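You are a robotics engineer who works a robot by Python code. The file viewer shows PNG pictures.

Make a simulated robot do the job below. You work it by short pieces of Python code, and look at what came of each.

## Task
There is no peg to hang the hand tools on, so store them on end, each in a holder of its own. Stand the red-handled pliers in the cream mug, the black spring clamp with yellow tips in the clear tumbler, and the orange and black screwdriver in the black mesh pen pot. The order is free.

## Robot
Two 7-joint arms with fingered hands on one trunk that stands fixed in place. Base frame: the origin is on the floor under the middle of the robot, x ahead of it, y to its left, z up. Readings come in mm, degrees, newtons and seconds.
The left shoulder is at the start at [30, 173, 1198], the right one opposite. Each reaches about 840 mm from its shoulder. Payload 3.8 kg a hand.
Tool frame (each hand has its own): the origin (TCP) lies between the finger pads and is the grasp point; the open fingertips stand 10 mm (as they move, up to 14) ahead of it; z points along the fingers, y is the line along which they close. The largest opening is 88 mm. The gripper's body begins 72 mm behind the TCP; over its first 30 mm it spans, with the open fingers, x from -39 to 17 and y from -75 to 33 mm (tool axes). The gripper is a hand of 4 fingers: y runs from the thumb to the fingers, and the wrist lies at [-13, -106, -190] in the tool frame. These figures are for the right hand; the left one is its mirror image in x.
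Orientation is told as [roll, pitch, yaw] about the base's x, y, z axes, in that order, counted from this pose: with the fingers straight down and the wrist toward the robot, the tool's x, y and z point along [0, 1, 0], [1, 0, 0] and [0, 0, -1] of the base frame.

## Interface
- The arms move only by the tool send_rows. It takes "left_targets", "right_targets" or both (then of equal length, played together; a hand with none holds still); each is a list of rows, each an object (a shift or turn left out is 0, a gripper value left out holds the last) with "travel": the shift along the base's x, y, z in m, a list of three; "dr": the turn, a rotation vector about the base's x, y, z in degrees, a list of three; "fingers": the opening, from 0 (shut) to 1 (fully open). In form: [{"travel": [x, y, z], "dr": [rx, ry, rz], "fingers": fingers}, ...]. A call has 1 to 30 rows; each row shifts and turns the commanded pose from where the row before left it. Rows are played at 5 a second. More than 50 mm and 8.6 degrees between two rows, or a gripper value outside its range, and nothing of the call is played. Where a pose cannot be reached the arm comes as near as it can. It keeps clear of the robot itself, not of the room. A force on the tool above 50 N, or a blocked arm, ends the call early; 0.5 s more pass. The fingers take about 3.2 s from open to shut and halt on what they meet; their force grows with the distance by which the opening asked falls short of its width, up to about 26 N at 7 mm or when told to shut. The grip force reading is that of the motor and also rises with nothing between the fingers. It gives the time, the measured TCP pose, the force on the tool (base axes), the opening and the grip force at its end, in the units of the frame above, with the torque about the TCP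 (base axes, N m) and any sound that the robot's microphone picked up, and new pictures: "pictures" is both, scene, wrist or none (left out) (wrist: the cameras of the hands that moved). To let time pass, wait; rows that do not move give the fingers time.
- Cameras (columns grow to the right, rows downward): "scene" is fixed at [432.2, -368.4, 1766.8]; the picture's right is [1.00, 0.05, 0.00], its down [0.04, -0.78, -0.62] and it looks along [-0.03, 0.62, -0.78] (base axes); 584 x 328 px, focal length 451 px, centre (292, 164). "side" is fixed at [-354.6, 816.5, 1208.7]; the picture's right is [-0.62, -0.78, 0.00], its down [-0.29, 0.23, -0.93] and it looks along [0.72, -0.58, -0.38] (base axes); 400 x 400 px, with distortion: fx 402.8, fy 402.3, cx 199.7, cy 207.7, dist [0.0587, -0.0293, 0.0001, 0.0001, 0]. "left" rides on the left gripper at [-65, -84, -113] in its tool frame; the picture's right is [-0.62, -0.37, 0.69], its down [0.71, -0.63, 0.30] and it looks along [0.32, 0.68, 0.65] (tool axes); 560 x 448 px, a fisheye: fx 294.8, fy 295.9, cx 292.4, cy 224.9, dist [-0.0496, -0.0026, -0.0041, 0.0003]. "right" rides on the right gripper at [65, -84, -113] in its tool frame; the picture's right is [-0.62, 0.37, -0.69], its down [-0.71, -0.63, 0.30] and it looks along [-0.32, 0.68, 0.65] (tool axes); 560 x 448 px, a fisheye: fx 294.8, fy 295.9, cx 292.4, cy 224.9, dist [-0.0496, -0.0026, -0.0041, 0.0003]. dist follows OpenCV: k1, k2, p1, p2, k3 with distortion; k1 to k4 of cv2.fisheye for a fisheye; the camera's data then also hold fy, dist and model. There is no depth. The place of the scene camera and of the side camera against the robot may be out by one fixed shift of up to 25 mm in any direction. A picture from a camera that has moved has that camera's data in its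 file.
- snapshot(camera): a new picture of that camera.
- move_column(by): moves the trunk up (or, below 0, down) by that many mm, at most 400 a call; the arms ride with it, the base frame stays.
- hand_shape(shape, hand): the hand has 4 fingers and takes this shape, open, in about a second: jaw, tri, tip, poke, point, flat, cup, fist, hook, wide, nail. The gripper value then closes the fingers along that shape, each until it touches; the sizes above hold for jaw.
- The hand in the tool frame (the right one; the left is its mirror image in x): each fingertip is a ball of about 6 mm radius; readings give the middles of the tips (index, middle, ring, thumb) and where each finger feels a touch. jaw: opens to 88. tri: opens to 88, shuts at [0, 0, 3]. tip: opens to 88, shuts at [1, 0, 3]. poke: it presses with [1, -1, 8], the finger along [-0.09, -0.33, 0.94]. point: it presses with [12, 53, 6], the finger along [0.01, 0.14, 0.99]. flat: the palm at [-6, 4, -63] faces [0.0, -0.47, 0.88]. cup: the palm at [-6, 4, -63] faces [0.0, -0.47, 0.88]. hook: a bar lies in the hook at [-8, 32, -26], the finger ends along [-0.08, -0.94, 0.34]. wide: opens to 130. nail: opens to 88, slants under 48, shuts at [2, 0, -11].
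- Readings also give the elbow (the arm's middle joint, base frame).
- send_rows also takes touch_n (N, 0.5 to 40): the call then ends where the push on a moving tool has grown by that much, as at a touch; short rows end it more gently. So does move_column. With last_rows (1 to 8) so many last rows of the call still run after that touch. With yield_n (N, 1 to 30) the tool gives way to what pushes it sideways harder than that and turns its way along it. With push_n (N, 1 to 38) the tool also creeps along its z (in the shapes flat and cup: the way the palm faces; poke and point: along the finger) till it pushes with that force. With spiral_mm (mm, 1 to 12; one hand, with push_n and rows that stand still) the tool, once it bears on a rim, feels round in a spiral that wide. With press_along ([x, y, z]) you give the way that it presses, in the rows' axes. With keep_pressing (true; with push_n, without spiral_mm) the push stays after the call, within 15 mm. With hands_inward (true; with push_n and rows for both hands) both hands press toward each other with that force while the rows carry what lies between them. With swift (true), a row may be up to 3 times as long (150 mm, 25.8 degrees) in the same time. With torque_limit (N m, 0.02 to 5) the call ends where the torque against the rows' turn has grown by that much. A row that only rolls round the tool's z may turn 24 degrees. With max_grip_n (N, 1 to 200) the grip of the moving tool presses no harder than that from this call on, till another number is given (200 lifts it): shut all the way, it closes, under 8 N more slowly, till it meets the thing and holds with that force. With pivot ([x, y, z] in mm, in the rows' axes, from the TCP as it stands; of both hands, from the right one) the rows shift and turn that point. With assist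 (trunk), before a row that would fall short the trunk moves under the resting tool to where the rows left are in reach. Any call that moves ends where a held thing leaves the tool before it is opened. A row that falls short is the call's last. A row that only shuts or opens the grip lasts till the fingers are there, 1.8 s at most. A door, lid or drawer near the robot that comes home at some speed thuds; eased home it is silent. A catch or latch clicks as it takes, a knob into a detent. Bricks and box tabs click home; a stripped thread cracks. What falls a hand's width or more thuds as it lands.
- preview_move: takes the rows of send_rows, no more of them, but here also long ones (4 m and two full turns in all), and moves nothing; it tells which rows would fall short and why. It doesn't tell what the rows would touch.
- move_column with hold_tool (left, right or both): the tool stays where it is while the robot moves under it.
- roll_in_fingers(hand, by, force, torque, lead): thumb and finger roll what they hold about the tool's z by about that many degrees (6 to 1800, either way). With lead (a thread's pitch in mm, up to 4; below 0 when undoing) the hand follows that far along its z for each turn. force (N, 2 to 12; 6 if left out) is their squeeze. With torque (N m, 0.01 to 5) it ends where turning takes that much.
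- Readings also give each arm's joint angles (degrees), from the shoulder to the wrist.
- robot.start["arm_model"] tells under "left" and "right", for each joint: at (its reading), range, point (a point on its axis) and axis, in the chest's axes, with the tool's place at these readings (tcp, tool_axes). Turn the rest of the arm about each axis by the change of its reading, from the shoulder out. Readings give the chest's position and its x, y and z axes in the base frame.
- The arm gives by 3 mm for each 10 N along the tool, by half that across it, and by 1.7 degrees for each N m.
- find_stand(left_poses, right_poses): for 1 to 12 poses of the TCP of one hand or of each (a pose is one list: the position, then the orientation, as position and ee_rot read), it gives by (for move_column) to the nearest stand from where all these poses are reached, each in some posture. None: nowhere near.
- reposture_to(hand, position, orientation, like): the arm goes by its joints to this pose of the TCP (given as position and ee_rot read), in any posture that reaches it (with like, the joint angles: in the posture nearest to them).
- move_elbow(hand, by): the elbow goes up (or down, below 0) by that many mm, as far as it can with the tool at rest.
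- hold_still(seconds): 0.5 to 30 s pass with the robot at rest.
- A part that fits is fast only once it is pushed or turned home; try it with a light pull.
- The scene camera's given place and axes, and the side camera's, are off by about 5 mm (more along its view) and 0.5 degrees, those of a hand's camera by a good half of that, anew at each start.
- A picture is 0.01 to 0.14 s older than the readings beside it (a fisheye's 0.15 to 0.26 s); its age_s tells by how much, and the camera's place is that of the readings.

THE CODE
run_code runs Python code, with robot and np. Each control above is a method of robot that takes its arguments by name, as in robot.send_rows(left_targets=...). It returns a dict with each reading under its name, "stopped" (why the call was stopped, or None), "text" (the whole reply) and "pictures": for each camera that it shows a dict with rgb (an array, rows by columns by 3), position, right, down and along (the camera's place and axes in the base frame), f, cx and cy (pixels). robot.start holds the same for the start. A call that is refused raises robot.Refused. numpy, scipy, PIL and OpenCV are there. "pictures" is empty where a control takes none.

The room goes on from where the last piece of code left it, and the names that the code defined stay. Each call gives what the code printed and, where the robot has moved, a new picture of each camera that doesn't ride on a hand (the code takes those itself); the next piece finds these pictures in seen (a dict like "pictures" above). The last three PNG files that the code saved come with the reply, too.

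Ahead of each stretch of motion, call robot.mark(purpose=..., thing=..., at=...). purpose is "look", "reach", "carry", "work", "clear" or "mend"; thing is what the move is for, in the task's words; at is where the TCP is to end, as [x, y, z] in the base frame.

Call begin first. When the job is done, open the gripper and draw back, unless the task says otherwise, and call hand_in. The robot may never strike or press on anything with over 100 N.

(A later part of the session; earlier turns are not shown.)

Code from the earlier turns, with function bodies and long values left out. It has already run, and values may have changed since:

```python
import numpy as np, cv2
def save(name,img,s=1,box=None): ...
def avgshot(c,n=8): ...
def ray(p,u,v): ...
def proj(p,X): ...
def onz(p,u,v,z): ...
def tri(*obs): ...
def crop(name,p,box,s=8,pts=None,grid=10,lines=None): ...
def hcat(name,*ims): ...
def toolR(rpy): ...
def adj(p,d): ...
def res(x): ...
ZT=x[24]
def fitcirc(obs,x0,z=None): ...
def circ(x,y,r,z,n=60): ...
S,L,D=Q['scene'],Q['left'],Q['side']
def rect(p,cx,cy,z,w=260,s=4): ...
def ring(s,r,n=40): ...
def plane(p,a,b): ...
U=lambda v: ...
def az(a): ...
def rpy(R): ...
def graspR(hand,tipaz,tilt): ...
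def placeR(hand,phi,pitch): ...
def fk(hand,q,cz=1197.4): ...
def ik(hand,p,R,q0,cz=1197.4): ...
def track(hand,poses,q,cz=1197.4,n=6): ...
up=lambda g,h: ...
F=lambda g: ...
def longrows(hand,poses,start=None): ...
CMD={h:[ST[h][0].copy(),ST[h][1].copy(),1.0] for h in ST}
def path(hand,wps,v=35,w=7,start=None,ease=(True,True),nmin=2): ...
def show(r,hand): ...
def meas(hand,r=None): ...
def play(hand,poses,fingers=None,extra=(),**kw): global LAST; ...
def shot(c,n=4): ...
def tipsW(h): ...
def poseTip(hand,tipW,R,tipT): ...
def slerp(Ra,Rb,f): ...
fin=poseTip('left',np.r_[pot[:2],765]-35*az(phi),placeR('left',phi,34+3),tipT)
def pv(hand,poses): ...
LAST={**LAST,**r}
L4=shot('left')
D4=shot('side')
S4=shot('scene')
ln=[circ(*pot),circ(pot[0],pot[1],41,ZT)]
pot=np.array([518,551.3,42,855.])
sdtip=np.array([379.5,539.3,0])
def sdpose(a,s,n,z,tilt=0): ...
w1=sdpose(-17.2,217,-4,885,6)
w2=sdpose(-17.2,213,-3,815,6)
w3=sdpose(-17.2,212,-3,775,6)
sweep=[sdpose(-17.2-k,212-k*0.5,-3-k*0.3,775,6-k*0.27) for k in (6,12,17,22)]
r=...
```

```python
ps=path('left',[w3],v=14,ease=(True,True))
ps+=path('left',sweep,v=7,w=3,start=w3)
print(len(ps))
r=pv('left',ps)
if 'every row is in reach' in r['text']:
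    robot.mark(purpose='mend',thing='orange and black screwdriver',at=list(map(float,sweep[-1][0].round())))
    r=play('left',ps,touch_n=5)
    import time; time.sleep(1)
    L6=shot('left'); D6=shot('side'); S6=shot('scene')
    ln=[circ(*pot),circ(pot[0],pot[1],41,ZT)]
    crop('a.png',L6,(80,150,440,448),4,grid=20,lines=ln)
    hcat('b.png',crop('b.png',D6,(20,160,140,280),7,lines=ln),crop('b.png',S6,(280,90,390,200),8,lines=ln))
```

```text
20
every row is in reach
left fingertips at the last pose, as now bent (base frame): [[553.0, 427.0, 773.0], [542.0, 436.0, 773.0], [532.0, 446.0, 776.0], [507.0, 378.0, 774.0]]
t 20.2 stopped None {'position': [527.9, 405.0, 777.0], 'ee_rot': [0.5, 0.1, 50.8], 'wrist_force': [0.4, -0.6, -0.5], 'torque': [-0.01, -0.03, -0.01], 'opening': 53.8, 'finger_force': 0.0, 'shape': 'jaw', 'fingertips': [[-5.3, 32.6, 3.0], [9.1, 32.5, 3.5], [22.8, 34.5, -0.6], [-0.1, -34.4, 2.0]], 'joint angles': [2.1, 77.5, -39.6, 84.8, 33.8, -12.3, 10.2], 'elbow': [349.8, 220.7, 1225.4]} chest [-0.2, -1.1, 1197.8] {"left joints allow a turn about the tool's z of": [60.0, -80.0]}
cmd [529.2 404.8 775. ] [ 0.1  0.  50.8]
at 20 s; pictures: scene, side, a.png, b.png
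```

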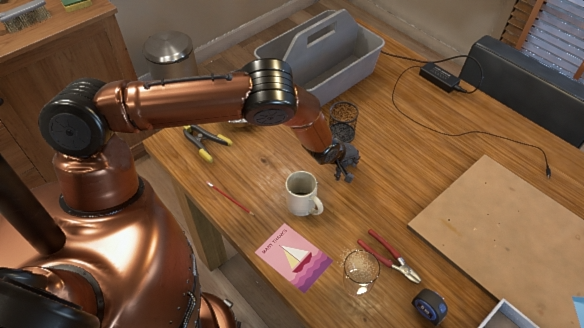

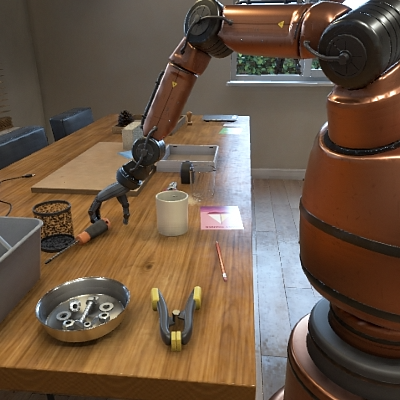

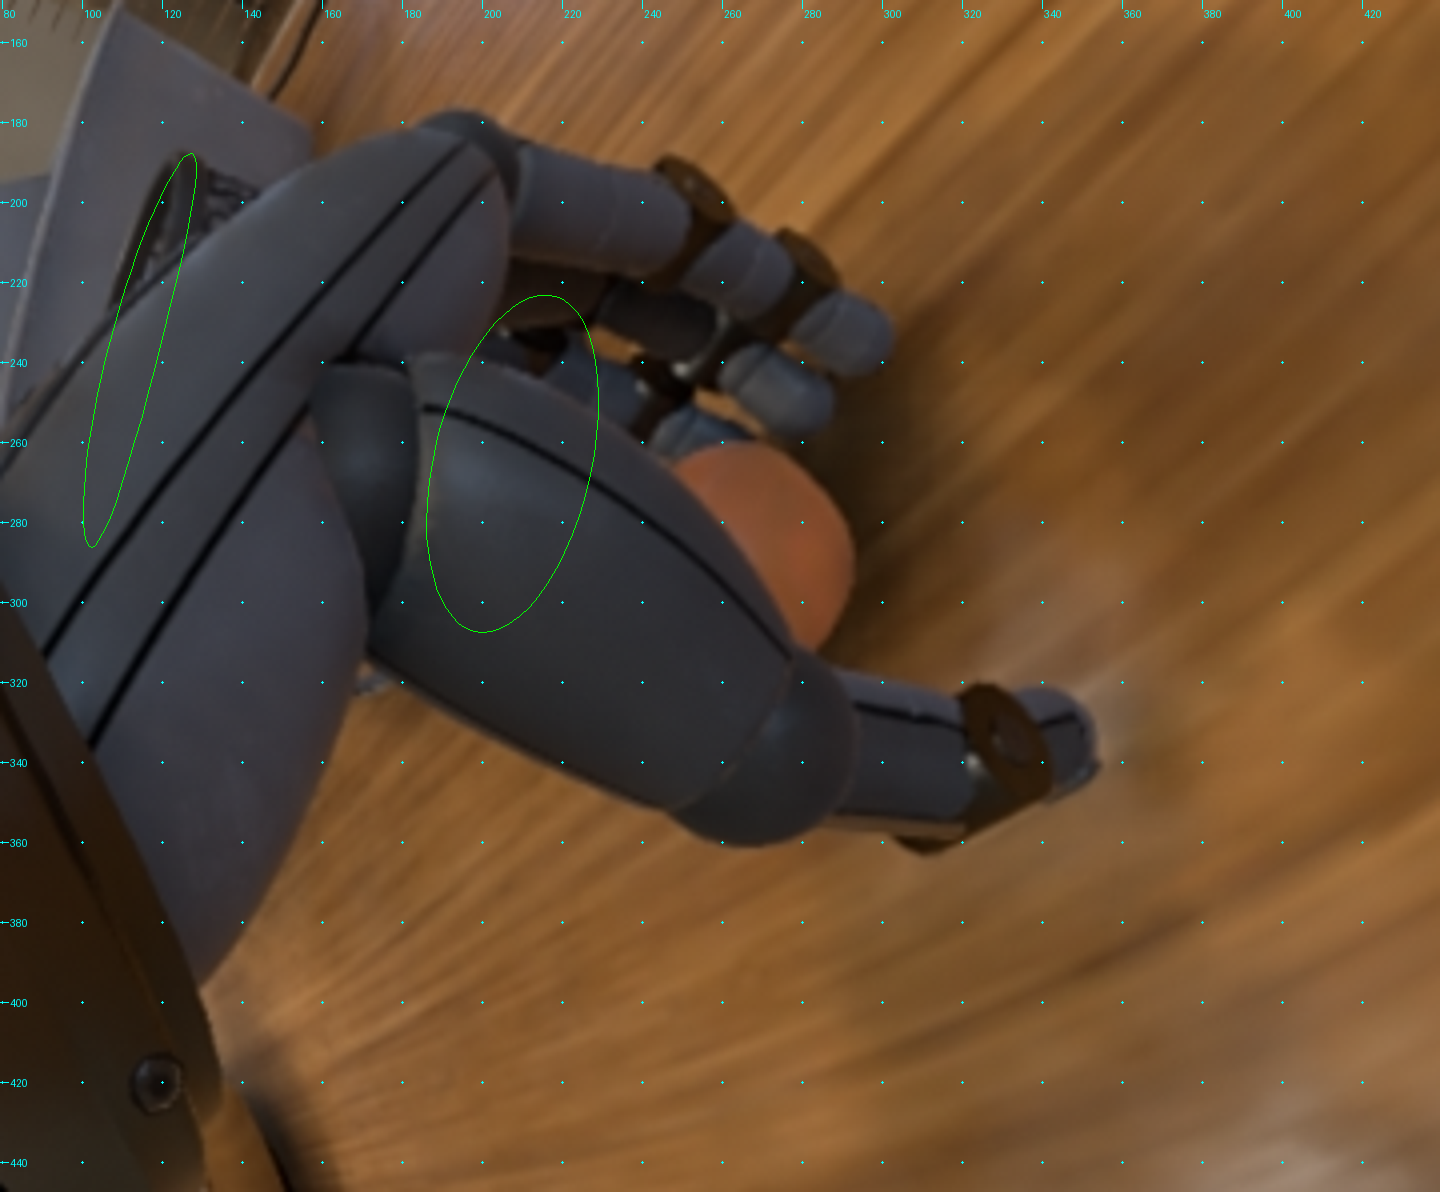

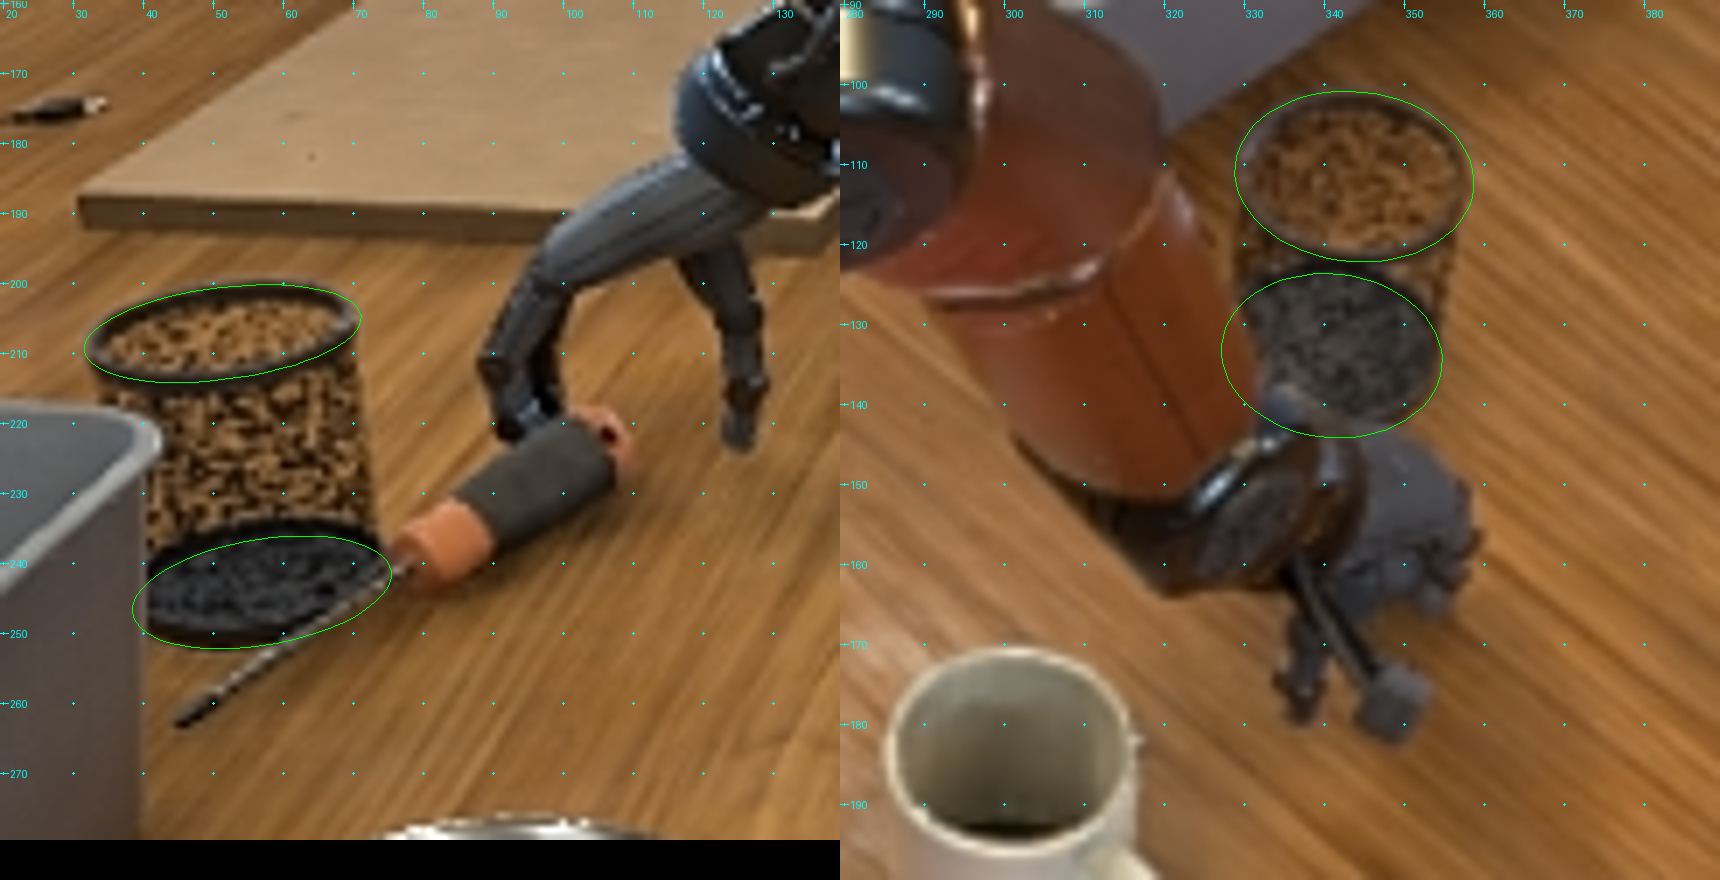

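```python
for z in (765,770): print('tip',onz(D6,44.8,263,z).round(1))
for z in (772,775): print('collar',onz(D6,77,240.3,z).round(1), 'shaft L6',onz(L6,172,321,z-3).round(1))
print('butt ball',tri((D6,104,223),(L6,265,290)))
print('band',onz(D6,85.5,235,774).round(1))
# caddy outline
for uv in [(281,97),(290,105),(300,112),(306,113.5),(312,112),(330,101.5),(350,89.5)]: print('base',onz(S,*uv,ZT).round(0))
for uv in [(296,87),(301,90),(306,91),(312,90),(317,87),(340,71),(380,47)]: print('rim',onz(S,*uv,877).round(0))
print(tri((L4,152,364.5),(S,297,88)), onz(L4,168,346,877),onz(L4,172,320,877),onz(L4,153,365,877))
crop('a.png',S6,(260,70,380,200),8)
```

```text
tip [438.6 607.2 765. ]
tip [429.5 609.7 770. ]
collar [484. 516. 772.] shaft L6 [450.5 580.2 769. ]
collar [478.1 518.2 775. ] shaft L6 [452.4 573.1 772. ]
butt ball (array([516.2, 430.8, 780.9]), [0.1, 0.1])
band [494.1 490.3 774. ]
base [329. 699. 761.]
base [359. 665. 761.]
base [392. 635. 761.]
base [411. 630. 761.]
base [429. 637. 761.]
base [485. 687. 761.]
base [550. 746. 761.]
rim [380. 621. 877.]
rim [395. 609. 877.]
rim [409. 605. 877.]
rim [426. 610. 877.]
rim [440. 624. 877.]
rim [507. 697. 877.]
rim [634. 818. 877.]
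(array([388.1, 632.7, 856.9]), [7.3, 7.3]) [426.1563224  612.26330785 877.        ] [451.42877697 635.38592667 877.        ] [397.93814804 608.47359543 877.        ]
at 20 s; pictures: a.png
```

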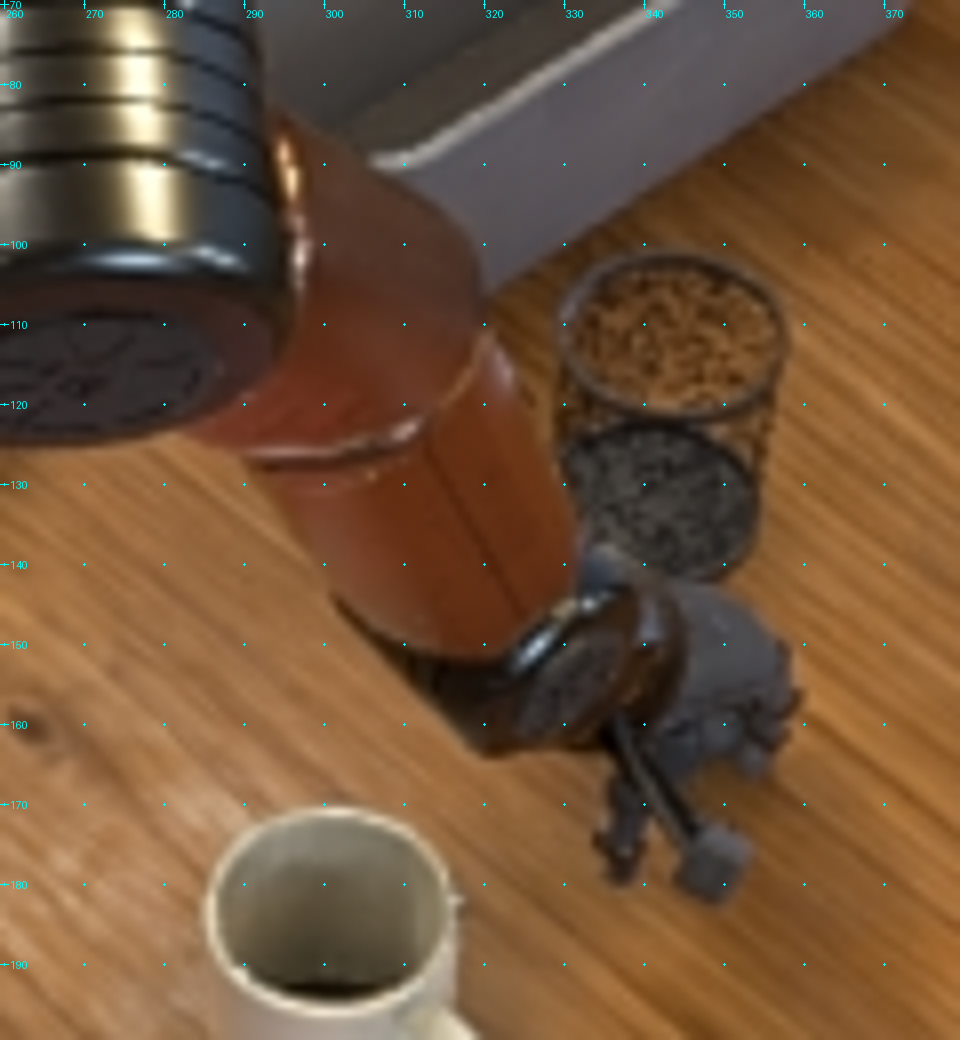

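```python
sdtip=np.array([438,607,0.]); a=-65.8
wps=[sdpose(a+12,216,2,777),sdpose(a+2,205,1,777),sdpose(a,188,0,776),sdpose(a,168,0,775)]
ps=path('left',wps,v=10,w=4)
for p,R in ps:
    t=p+np.array(LAST['left_fingertips'])@R.T-sdtip; print(p.round(0),np.c_[t@az(a),t@az(a+90)].round(0).tolist())
r=pv('left',ps)
if 'every row is in reach' in r['text']:
    robot.mark(purpose='mend',thing='orange and black screwdriver',at=list(map(float,wps[-1][0].round())))
    r=play('left',ps,touch_n=5)
    L7=shot('left'); D7=shot('side'); S7=shot('scene')
    ln=[circ(*pot),circ(pot[0],pot[1],41,ZT),np.linspace(sdtip+[0,0,765],sdtip+az(a)*205+[0,0,778],10)]
    crop('a.png',L7,(80,150,440,448),4,grid=20,lines=ln)
    hcat('b.png',crop('b.png',D7,(20,160,140,280),7,lines=ln),crop('b.png',S7,(280,90,390,200),8,lines=ln))
```

```text
[532. 407. 775.] [[212.0, 35.0], [199.0, 29.0], [186.0, 24.0], [237.0, -27.0]]
[537. 410. 775.] [[211.0, 42.0], [198.0, 36.0], [185.0, 32.0], [235.0, -21.0]]
[545. 416. 776.] [[211.0, 51.0], [198.0, 46.0], [184.0, 42.0], [232.0, -12.0]]
[553. 421. 776.] [[210.0, 61.0], [196.0, 56.0], [183.0, 53.0], [229.0, -3.0]]
[561. 427. 777.] [[209.0, 71.0], [195.0, 66.0], [182.0, 64.0], [225.0, 6.0]]
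[566. 433. 777.] [[208.0, 78.0], [195.0, 75.0], [181.0, 73.0], [220.0, 12.0]]
[566. 433. 777.] [[210.0, 78.0], [196.0, 76.0], [182.0, 75.0], [217.0, 12.0]]
[557. 430. 777.] [[211.0, 69.0], [197.0, 67.0], [183.0, 67.0], [215.0, 2.0]]
[548. 427. 777.] [[211.0, 59.0], [197.0, 58.0], [183.0, 59.0], [212.0, -8.0]]
[538. 425. 777.] [[211.0, 50.0], [196.0, 49.0], [182.0, 50.0], [210.0, -18.0]]
[529. 424. 777.] [[209.0, 40.0], [194.0, 40.0], [181.0, 41.0], [206.0, -27.0]]
[521. 429. 777.] [[202.0, 35.0], [187.0, 35.0], [173.0, 37.0], [197.0, -32.0]]
[515. 436. 776.] [[193.0, 32.0], [178.0, 32.0], [164.0, 34.0], [187.0, -35.0]]
[510. 445. 775.] [[183.0, 32.0], [169.0, 31.0], [155.0, 33.0], [178.0, -35.0]]
[508. 451. 775.] [[176.0, 32.0], [162.0, 32.0], [148.0, 34.0], [171.0, -35.0]]
[507. 454. 775.] [[173.0, 33.0], [159.0, 32.0], [145.0, 34.0], [168.0, -34.0]]
every row is in reach
left fingertips at the last pose, as now bent (base frame): [[538.0, 463.0, 773.0], [532.0, 475.0, 773.0], [527.0, 488.0, 776.0], [475.0, 440.0, 774.0]]
t 25.8 stopped None {'position': [506.8, 453.3, 775.5], 'ee_rot': [0.1, -0.1, 24.4], 'wrist_force': [0.5, -0.5, -0.4], 'torque': [-0.05, -0.03, 0.02], 'opening': 53.8, 'finger_force': 0.0, 'shape': 'jaw', 'fingertips': [[-5.3, 32.6, 3.0], [9.1, 32.5, 3.5], [22.8, 34.5, -0.6], [-0.1, -34.4, 2.0]], 'joint angles': [32.6, 65.1, -10.7, 85.1, -6.9, -18.2, -7.2], 'elbow': [286.3, 370.4, 1236.2]} chest [-0.2, -1.0, 1197.4] {"left joints allow a turn about the tool's z of": [80.0, -40.0]}
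cmd [506.9 453.8 775. ] [ 0.   0.  24.2]
at 26 s; pictures: scene, side, a.png, b.png
```

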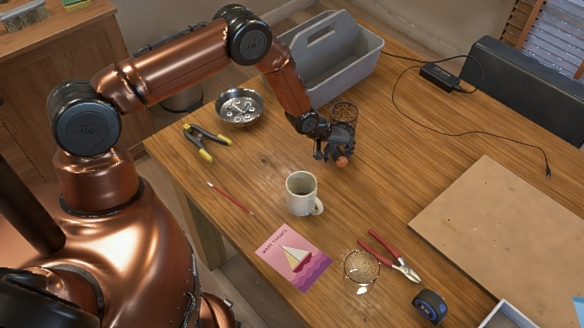

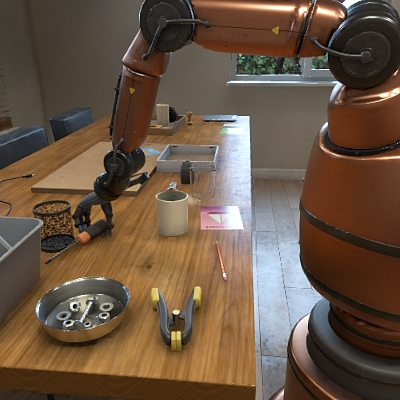

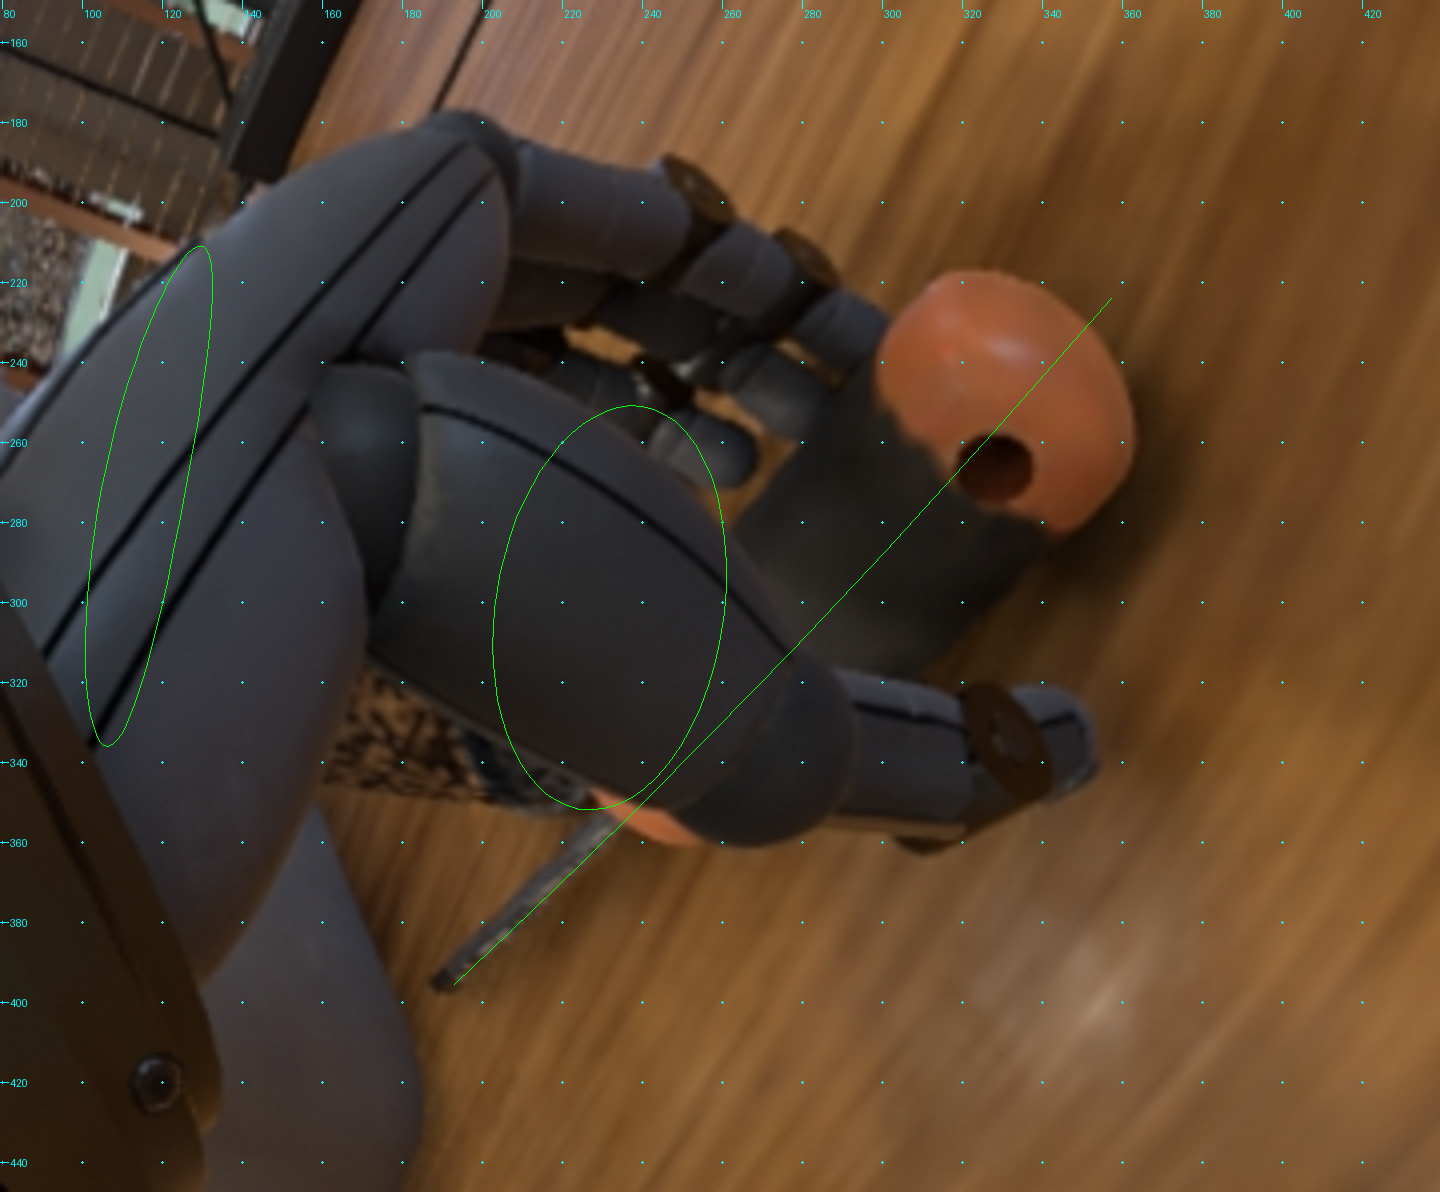

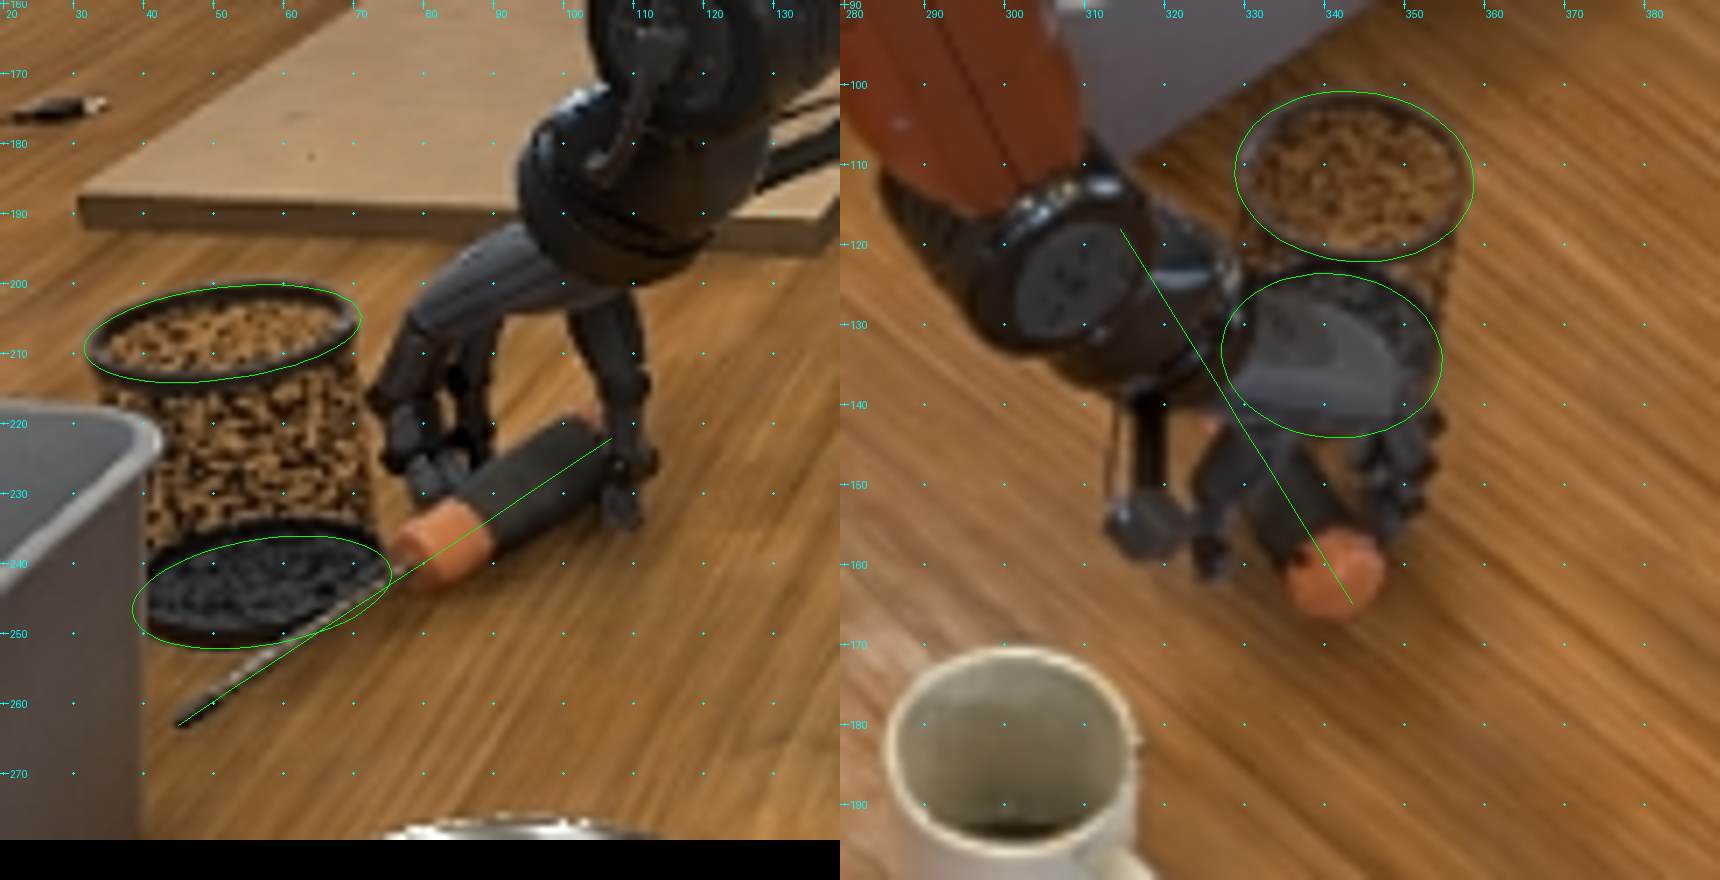

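```python
p0,Rg=CMD['left'][:2]
ps=[(p0+az(a+90)*min(3,k*1.0)-az(a)*min(2,k*0.7)+[0,0,-1.2*k],Rg) for k in range(1,9)]
robot.mark(purpose='mend',thing='orange and black screwdriver',at=list(map(float,ps[4][0].round())))
r=play('left',ps,touch_n=2.5)
```

```text
t 28.0 stopped stopped in row 8 (left hand): the force on the tool changed by as much as was asked; the commanded pose now lies on the row's line, as far along as the tool got {'position': [508.3, 457.8, 769.6], 'ee_rot': [0.1, -0.2, 24.4], 'wrist_force': [0.2, -1.2, 1.2], 'torque': [0.05, -0.05, -0.03], 'opening': 54.0, 'finger_force': 0.0, 'shape': 'jaw', 'fingertips': [[-5.3, 32.6, 3.0], [9.1, 32.5, 3.5], [22.8, 34.5, -0.6], [-0.1, -34.4, 2.0]], 'touch': [None, [6.4, 32.0, 9.9], None, None], 'joint angles': [33.3, 66.4, -10.3, 83.2, -7.3, -17.8, -7.2], 'elbow': [285.9, 370.3, 1227.5]} chest [-0.5, -1.2, 1197.4] {"left joints allow a turn about the tool's z of": [80.0, -40.0], 'stopped in row 8 (left hand)': "the force on the tool changed by as much as was asked; the commanded pose now lies on the row's line, as far along as the tool got"}
cmd [508.3 457.8 769.6] [ 0.1 -0.2 24.4]
at 28 s; pictures: scene, side
```

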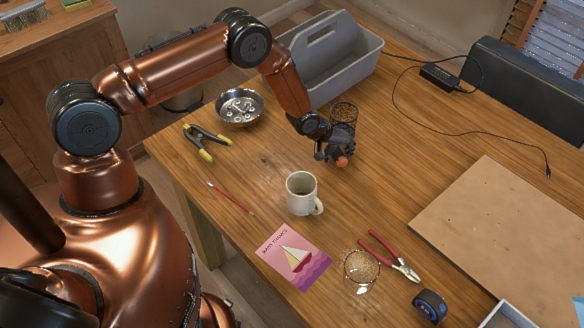

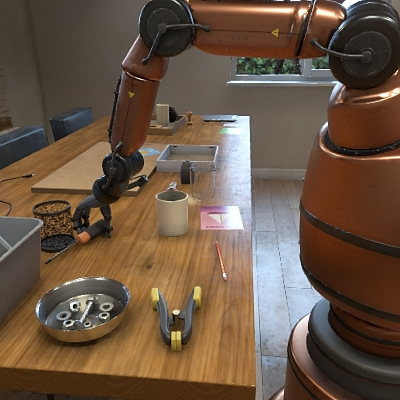

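```python
ZT=760.0
r=play('left',[(CMD['left'][0]+[0,0,1.0],CMD['left'][1])],extra=[{'fingers':0.0},{},{}],max_grip_n=12)
L8=shot('left'); D8=shot('side')
r=robot.hold_still(seconds=1.5); LAST={**LAST,**r}; show(r,'left')
L9=shot('left'); D9=shot('side')
hcat('a.png',crop('a.png',L8,(160,170,400,420),4,grid=20),crop('a.png',L9,(160,170,400,420),4,grid=20))
hcat('b.png',crop('b.png',D8,(30,180,130,280),8),crop('b.png',D9,(30,180,130,280),8))
```

```text
t 30.6 stopped None {'position': [508.4, 456.9, 771.0], 'ee_rot': [0.1, -0.1, 24.4], 'wrist_force': [0.2, -0.5, -0.4], 'mean force': [0.26, 0.49, 0.13], 'torque': [-0.01, -0.02, -0.02], 'opening': 20.6, 'finger_force': 11.8, 'shape': 'jaw', 'fingertips': [[-5.0, 13.1, 3.5], [9.3, 13.5, 3.5], [22.8, 15.3, 0.4], [-1.2, -19.6, 2.0]], 'touch': [[-4.4, 10.9, -1.3], [7.4, 10.3, -0.2], [23.2, 11.5, -0.7], [0.3, -16.5, -1.3]], 'joint angles': [33.2, 66.2, -10.3, 83.5, -7.3, -17.8, -7.2], 'elbow': [286.6, 370.1, 1229.5]} chest [-0.2, -1.0, 1197.4] {"left joints allow a turn about the tool's z of": [80.0, -40.0]}
cmd [508.3 457.8 770.6] [ 0.1 -0.2 24.4]
t 32.1 stopped None {'position': [508.4, 456.9, 771.0], 'ee_rot': [0.1, -0.1, 24.4], 'wrist_force': [0.6, 0.5, 0.6], 'mean force': [0.26, 0.28, -0.08], 'torque': [-0.02, 0.02, -0.03], 'opening': 20.4, 'finger_force': 11.9, 'shape': 'jaw', 'fingertips': [[-5.0, 13.1, 3.5], [9.3, 13.5, 3.5], [22.8, 15.3, 0.4], [-1.4, -19.7, 2.1]], 'touch': [[-3.2, 10.8, -1.1], [8.5, 10.0, -0.3], [22.7, 10.6, -1.2], [-0.4, -15.8, -0.6]], 'joint angles': [33.2, 66.2, -10.3, 83.5, -7.3, -17.8, -7.2], 'elbow': [286.6, 370.1, 1229.5]} chest [-0.2, -1.0, 1197.4] {}
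at 32 s; pictures: scene, side, a.png, b.png
```

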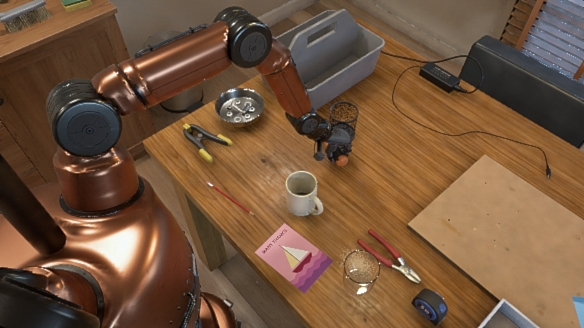

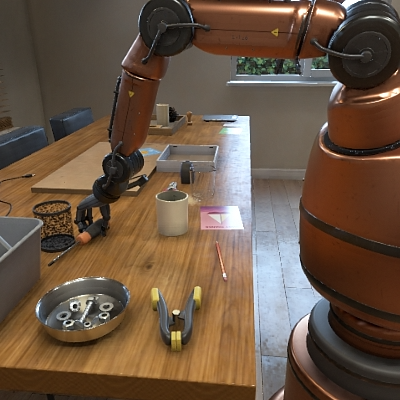

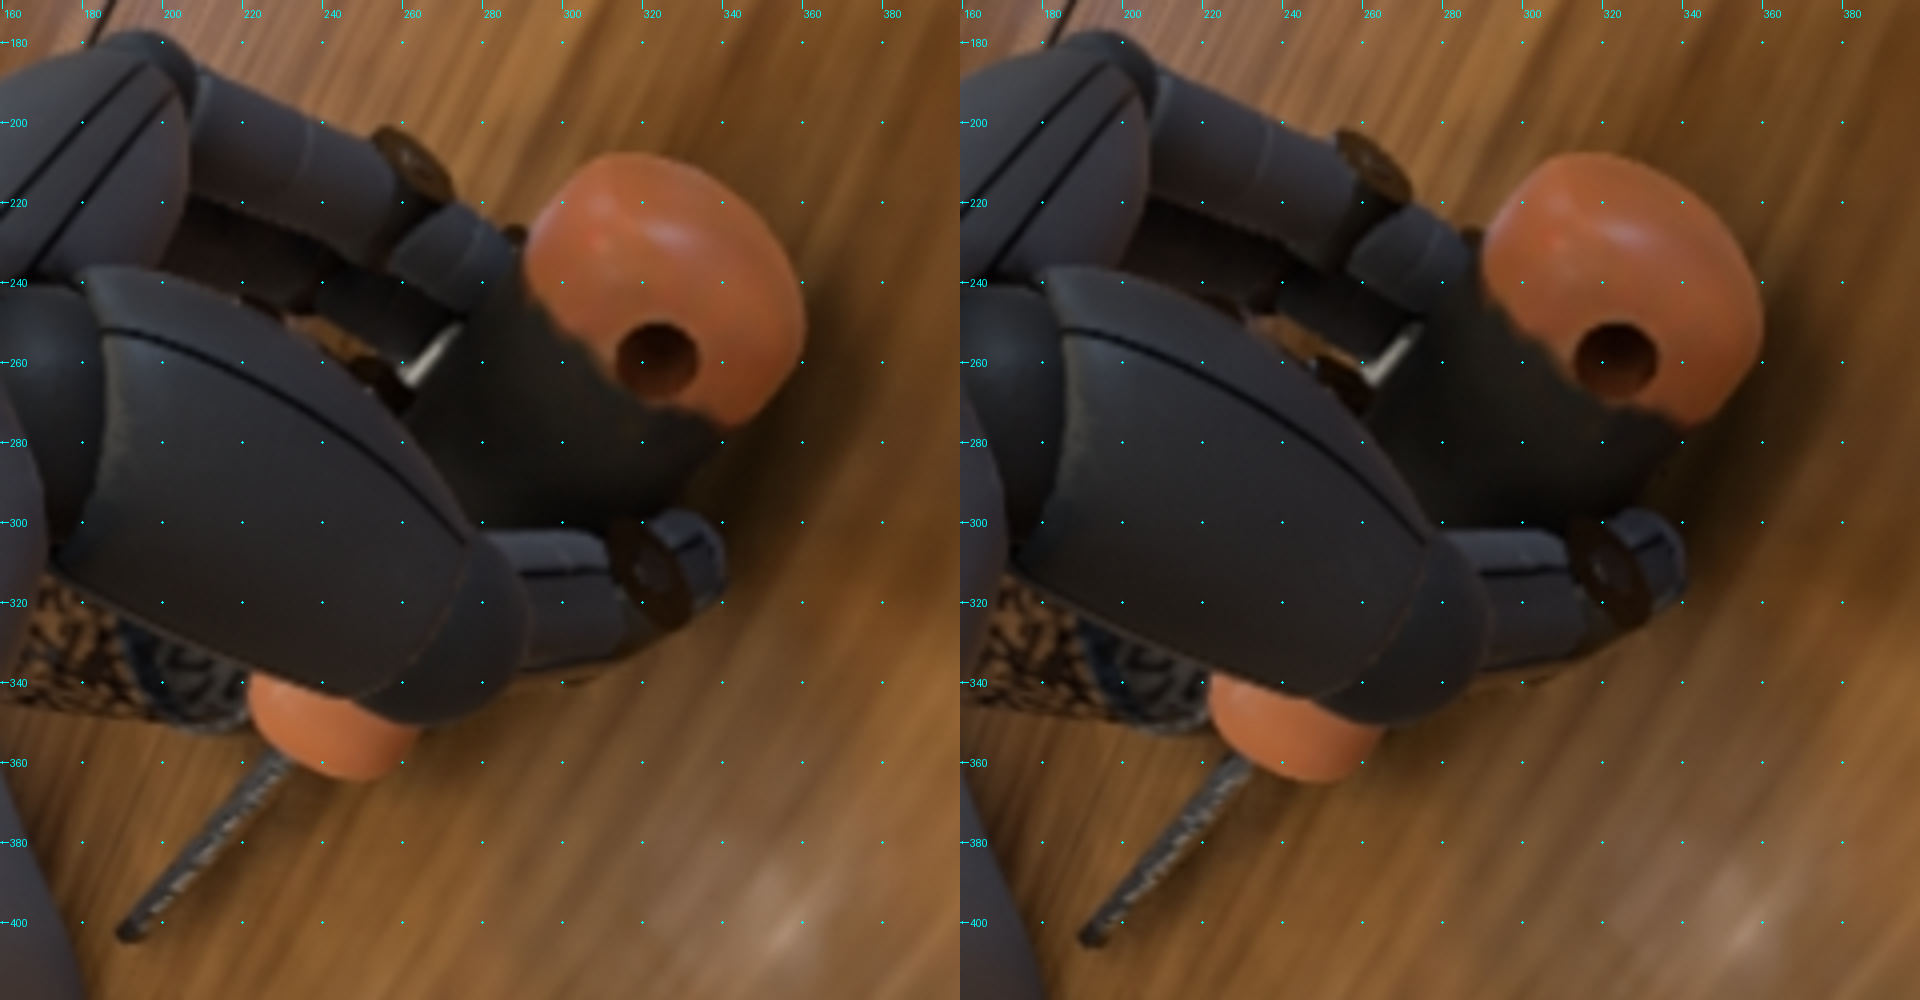

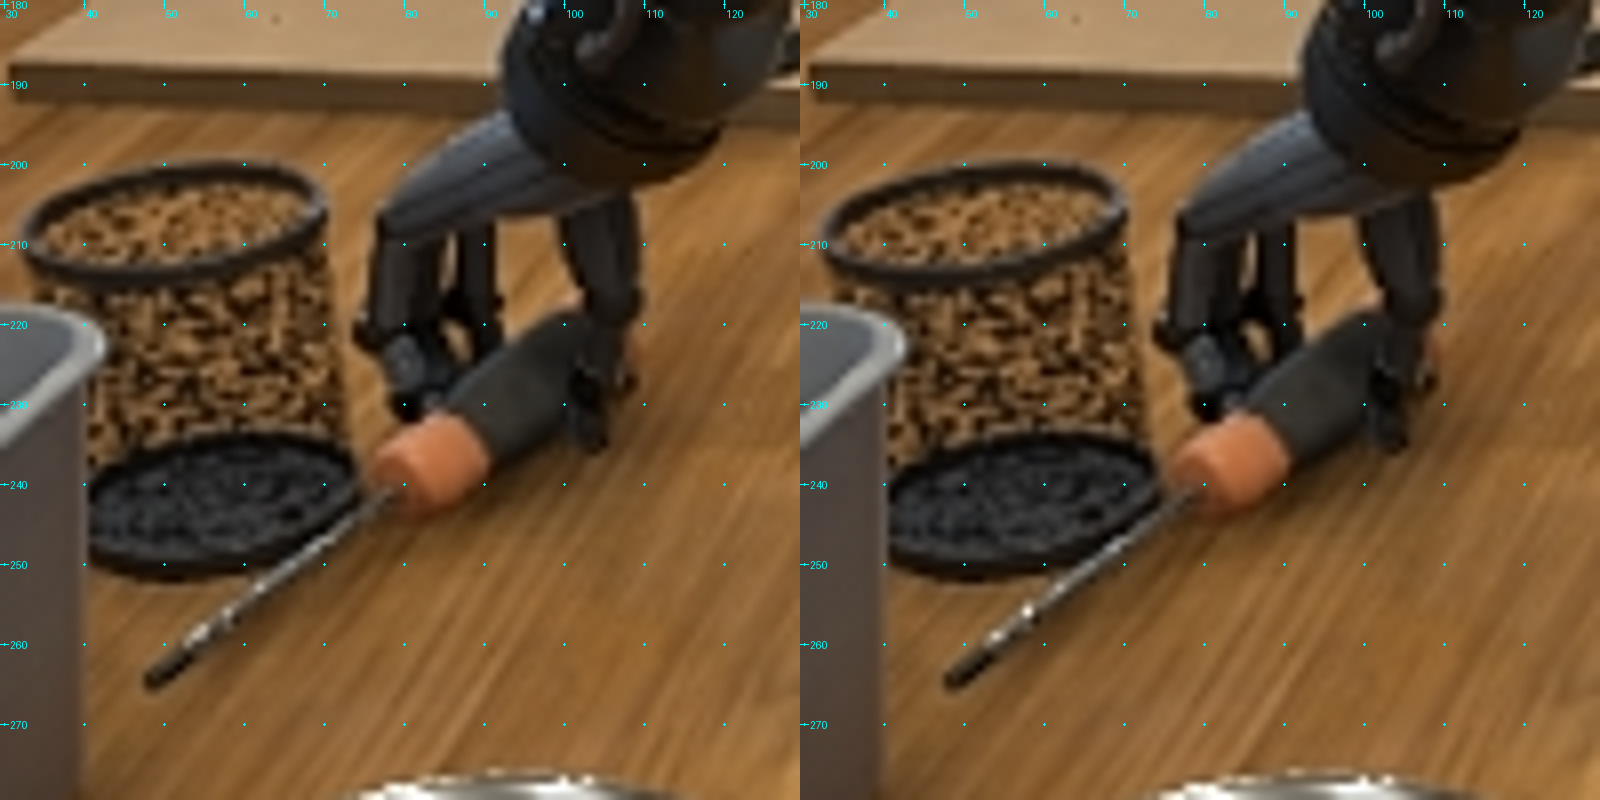

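```python
p,R=meas('left'); X=tri((L9,191.5,403.5),(D9,48,265))
print(X,R.T@(X[0]-p))
p0,Rg=CMD['left'][:2]
w=[(p0+[0,0,8],Rg),(p0+az(a)*22-az(a+90)*6+[0,0,28],Rg)]
robot.mark(purpose='carry',thing='orange and black screwdriver',at=list(map(float,fin[0].round())))
r=play('left',path('left',w,v=12),extra=[{},{}])
L8=shot('left'); D8=shot('side')
r=robot.hold_still(seconds=2); LAST={**LAST,**r}; show(r,'left')
L9=shot('left'); D9=shot('side')
hcat('a.png',crop('a.png',L8,(160,170,400,420),4,grid=20),crop('a.png',L9,(160,170,400,420),4,grid=20))
hcat('b.png',crop('b.png',D8,(30,170,130,270),8),crop('b.png',D9,(30,170,130,270),8))
```

```text
(array([432.6, 603.7, 762.4]), [1.1, 1.1]) [164.98644162  -8.40108824   8.87331945]
t 33.8 stopped None {'position': [512.9, 434.3, 799.9], 'ee_rot': [0.1, -0.1, 24.6], 'wrist_force': [-0.3, 0.4, -0.4], 'mean force': [-0.2, 0.1, -0.43], 'torque': [-0.02, -0.01, 0.01], 'opening': 19.5, 'finger_force': 11.5, 'shape': 'jaw', 'fingertips': [[-5.9, 11.5, 3.2], [9.3, 13.5, 3.5], [23.1, 13.9, 0.3], [-1.6, -18.4, 1.8]], 'touch': [[-5.8, 11.3, -2.8], [8.4, 9.8, 1.5], [23.5, 11.4, -1.2], [0.2, -15.0, -2.9]], 'joint angles': [28.0, 61.9, -12.9, 89.8, -3.4, -18.8, -7.3], 'elbow': [293.0, 355.8, 1260.1]} chest [-0.2, -0.9, 1197.4] {"left joints allow a turn about the tool's z of": [90.0, -40.0]}
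cmd [511.8 435.3 798.6] [ 0.1 -0.2 24.4]
t 35.8 stopped None {'position': [512.9, 434.3, 799.9], 'ee_rot': [0.1, -0.1, 24.6], 'wrist_force': [0.4, -0.4, -1.2], 'mean force': [-0.05, -0.1, -0.87], 'torque': [-0.05, -0.06, 0.0], 'opening': 19.2, 'finger_force': 11.9, 'shape': 'jaw', 'fingertips': [[-3.9, 11.9, 3.6], [9.3, 13.5, 3.5], [23.9, 13.9, 0.3], [-1.6, -18.4, 1.8]], 'touch': [[-5.5, 10.4, -4.6], [9.1, 10.0, 0.5], [22.3, 9.1, -1.0], [0.1, -15.7, -3.3]], 'joint angles': [28.0, 61.9, -12.8, 89.7, -3.4, -18.8, -7.3], 'elbow': [293.0, 355.8, 1260.1]} chest [-0.2, -1.0, 1197.4] {}
at 36 s; pictures: scene, side, a.png, b.png
```

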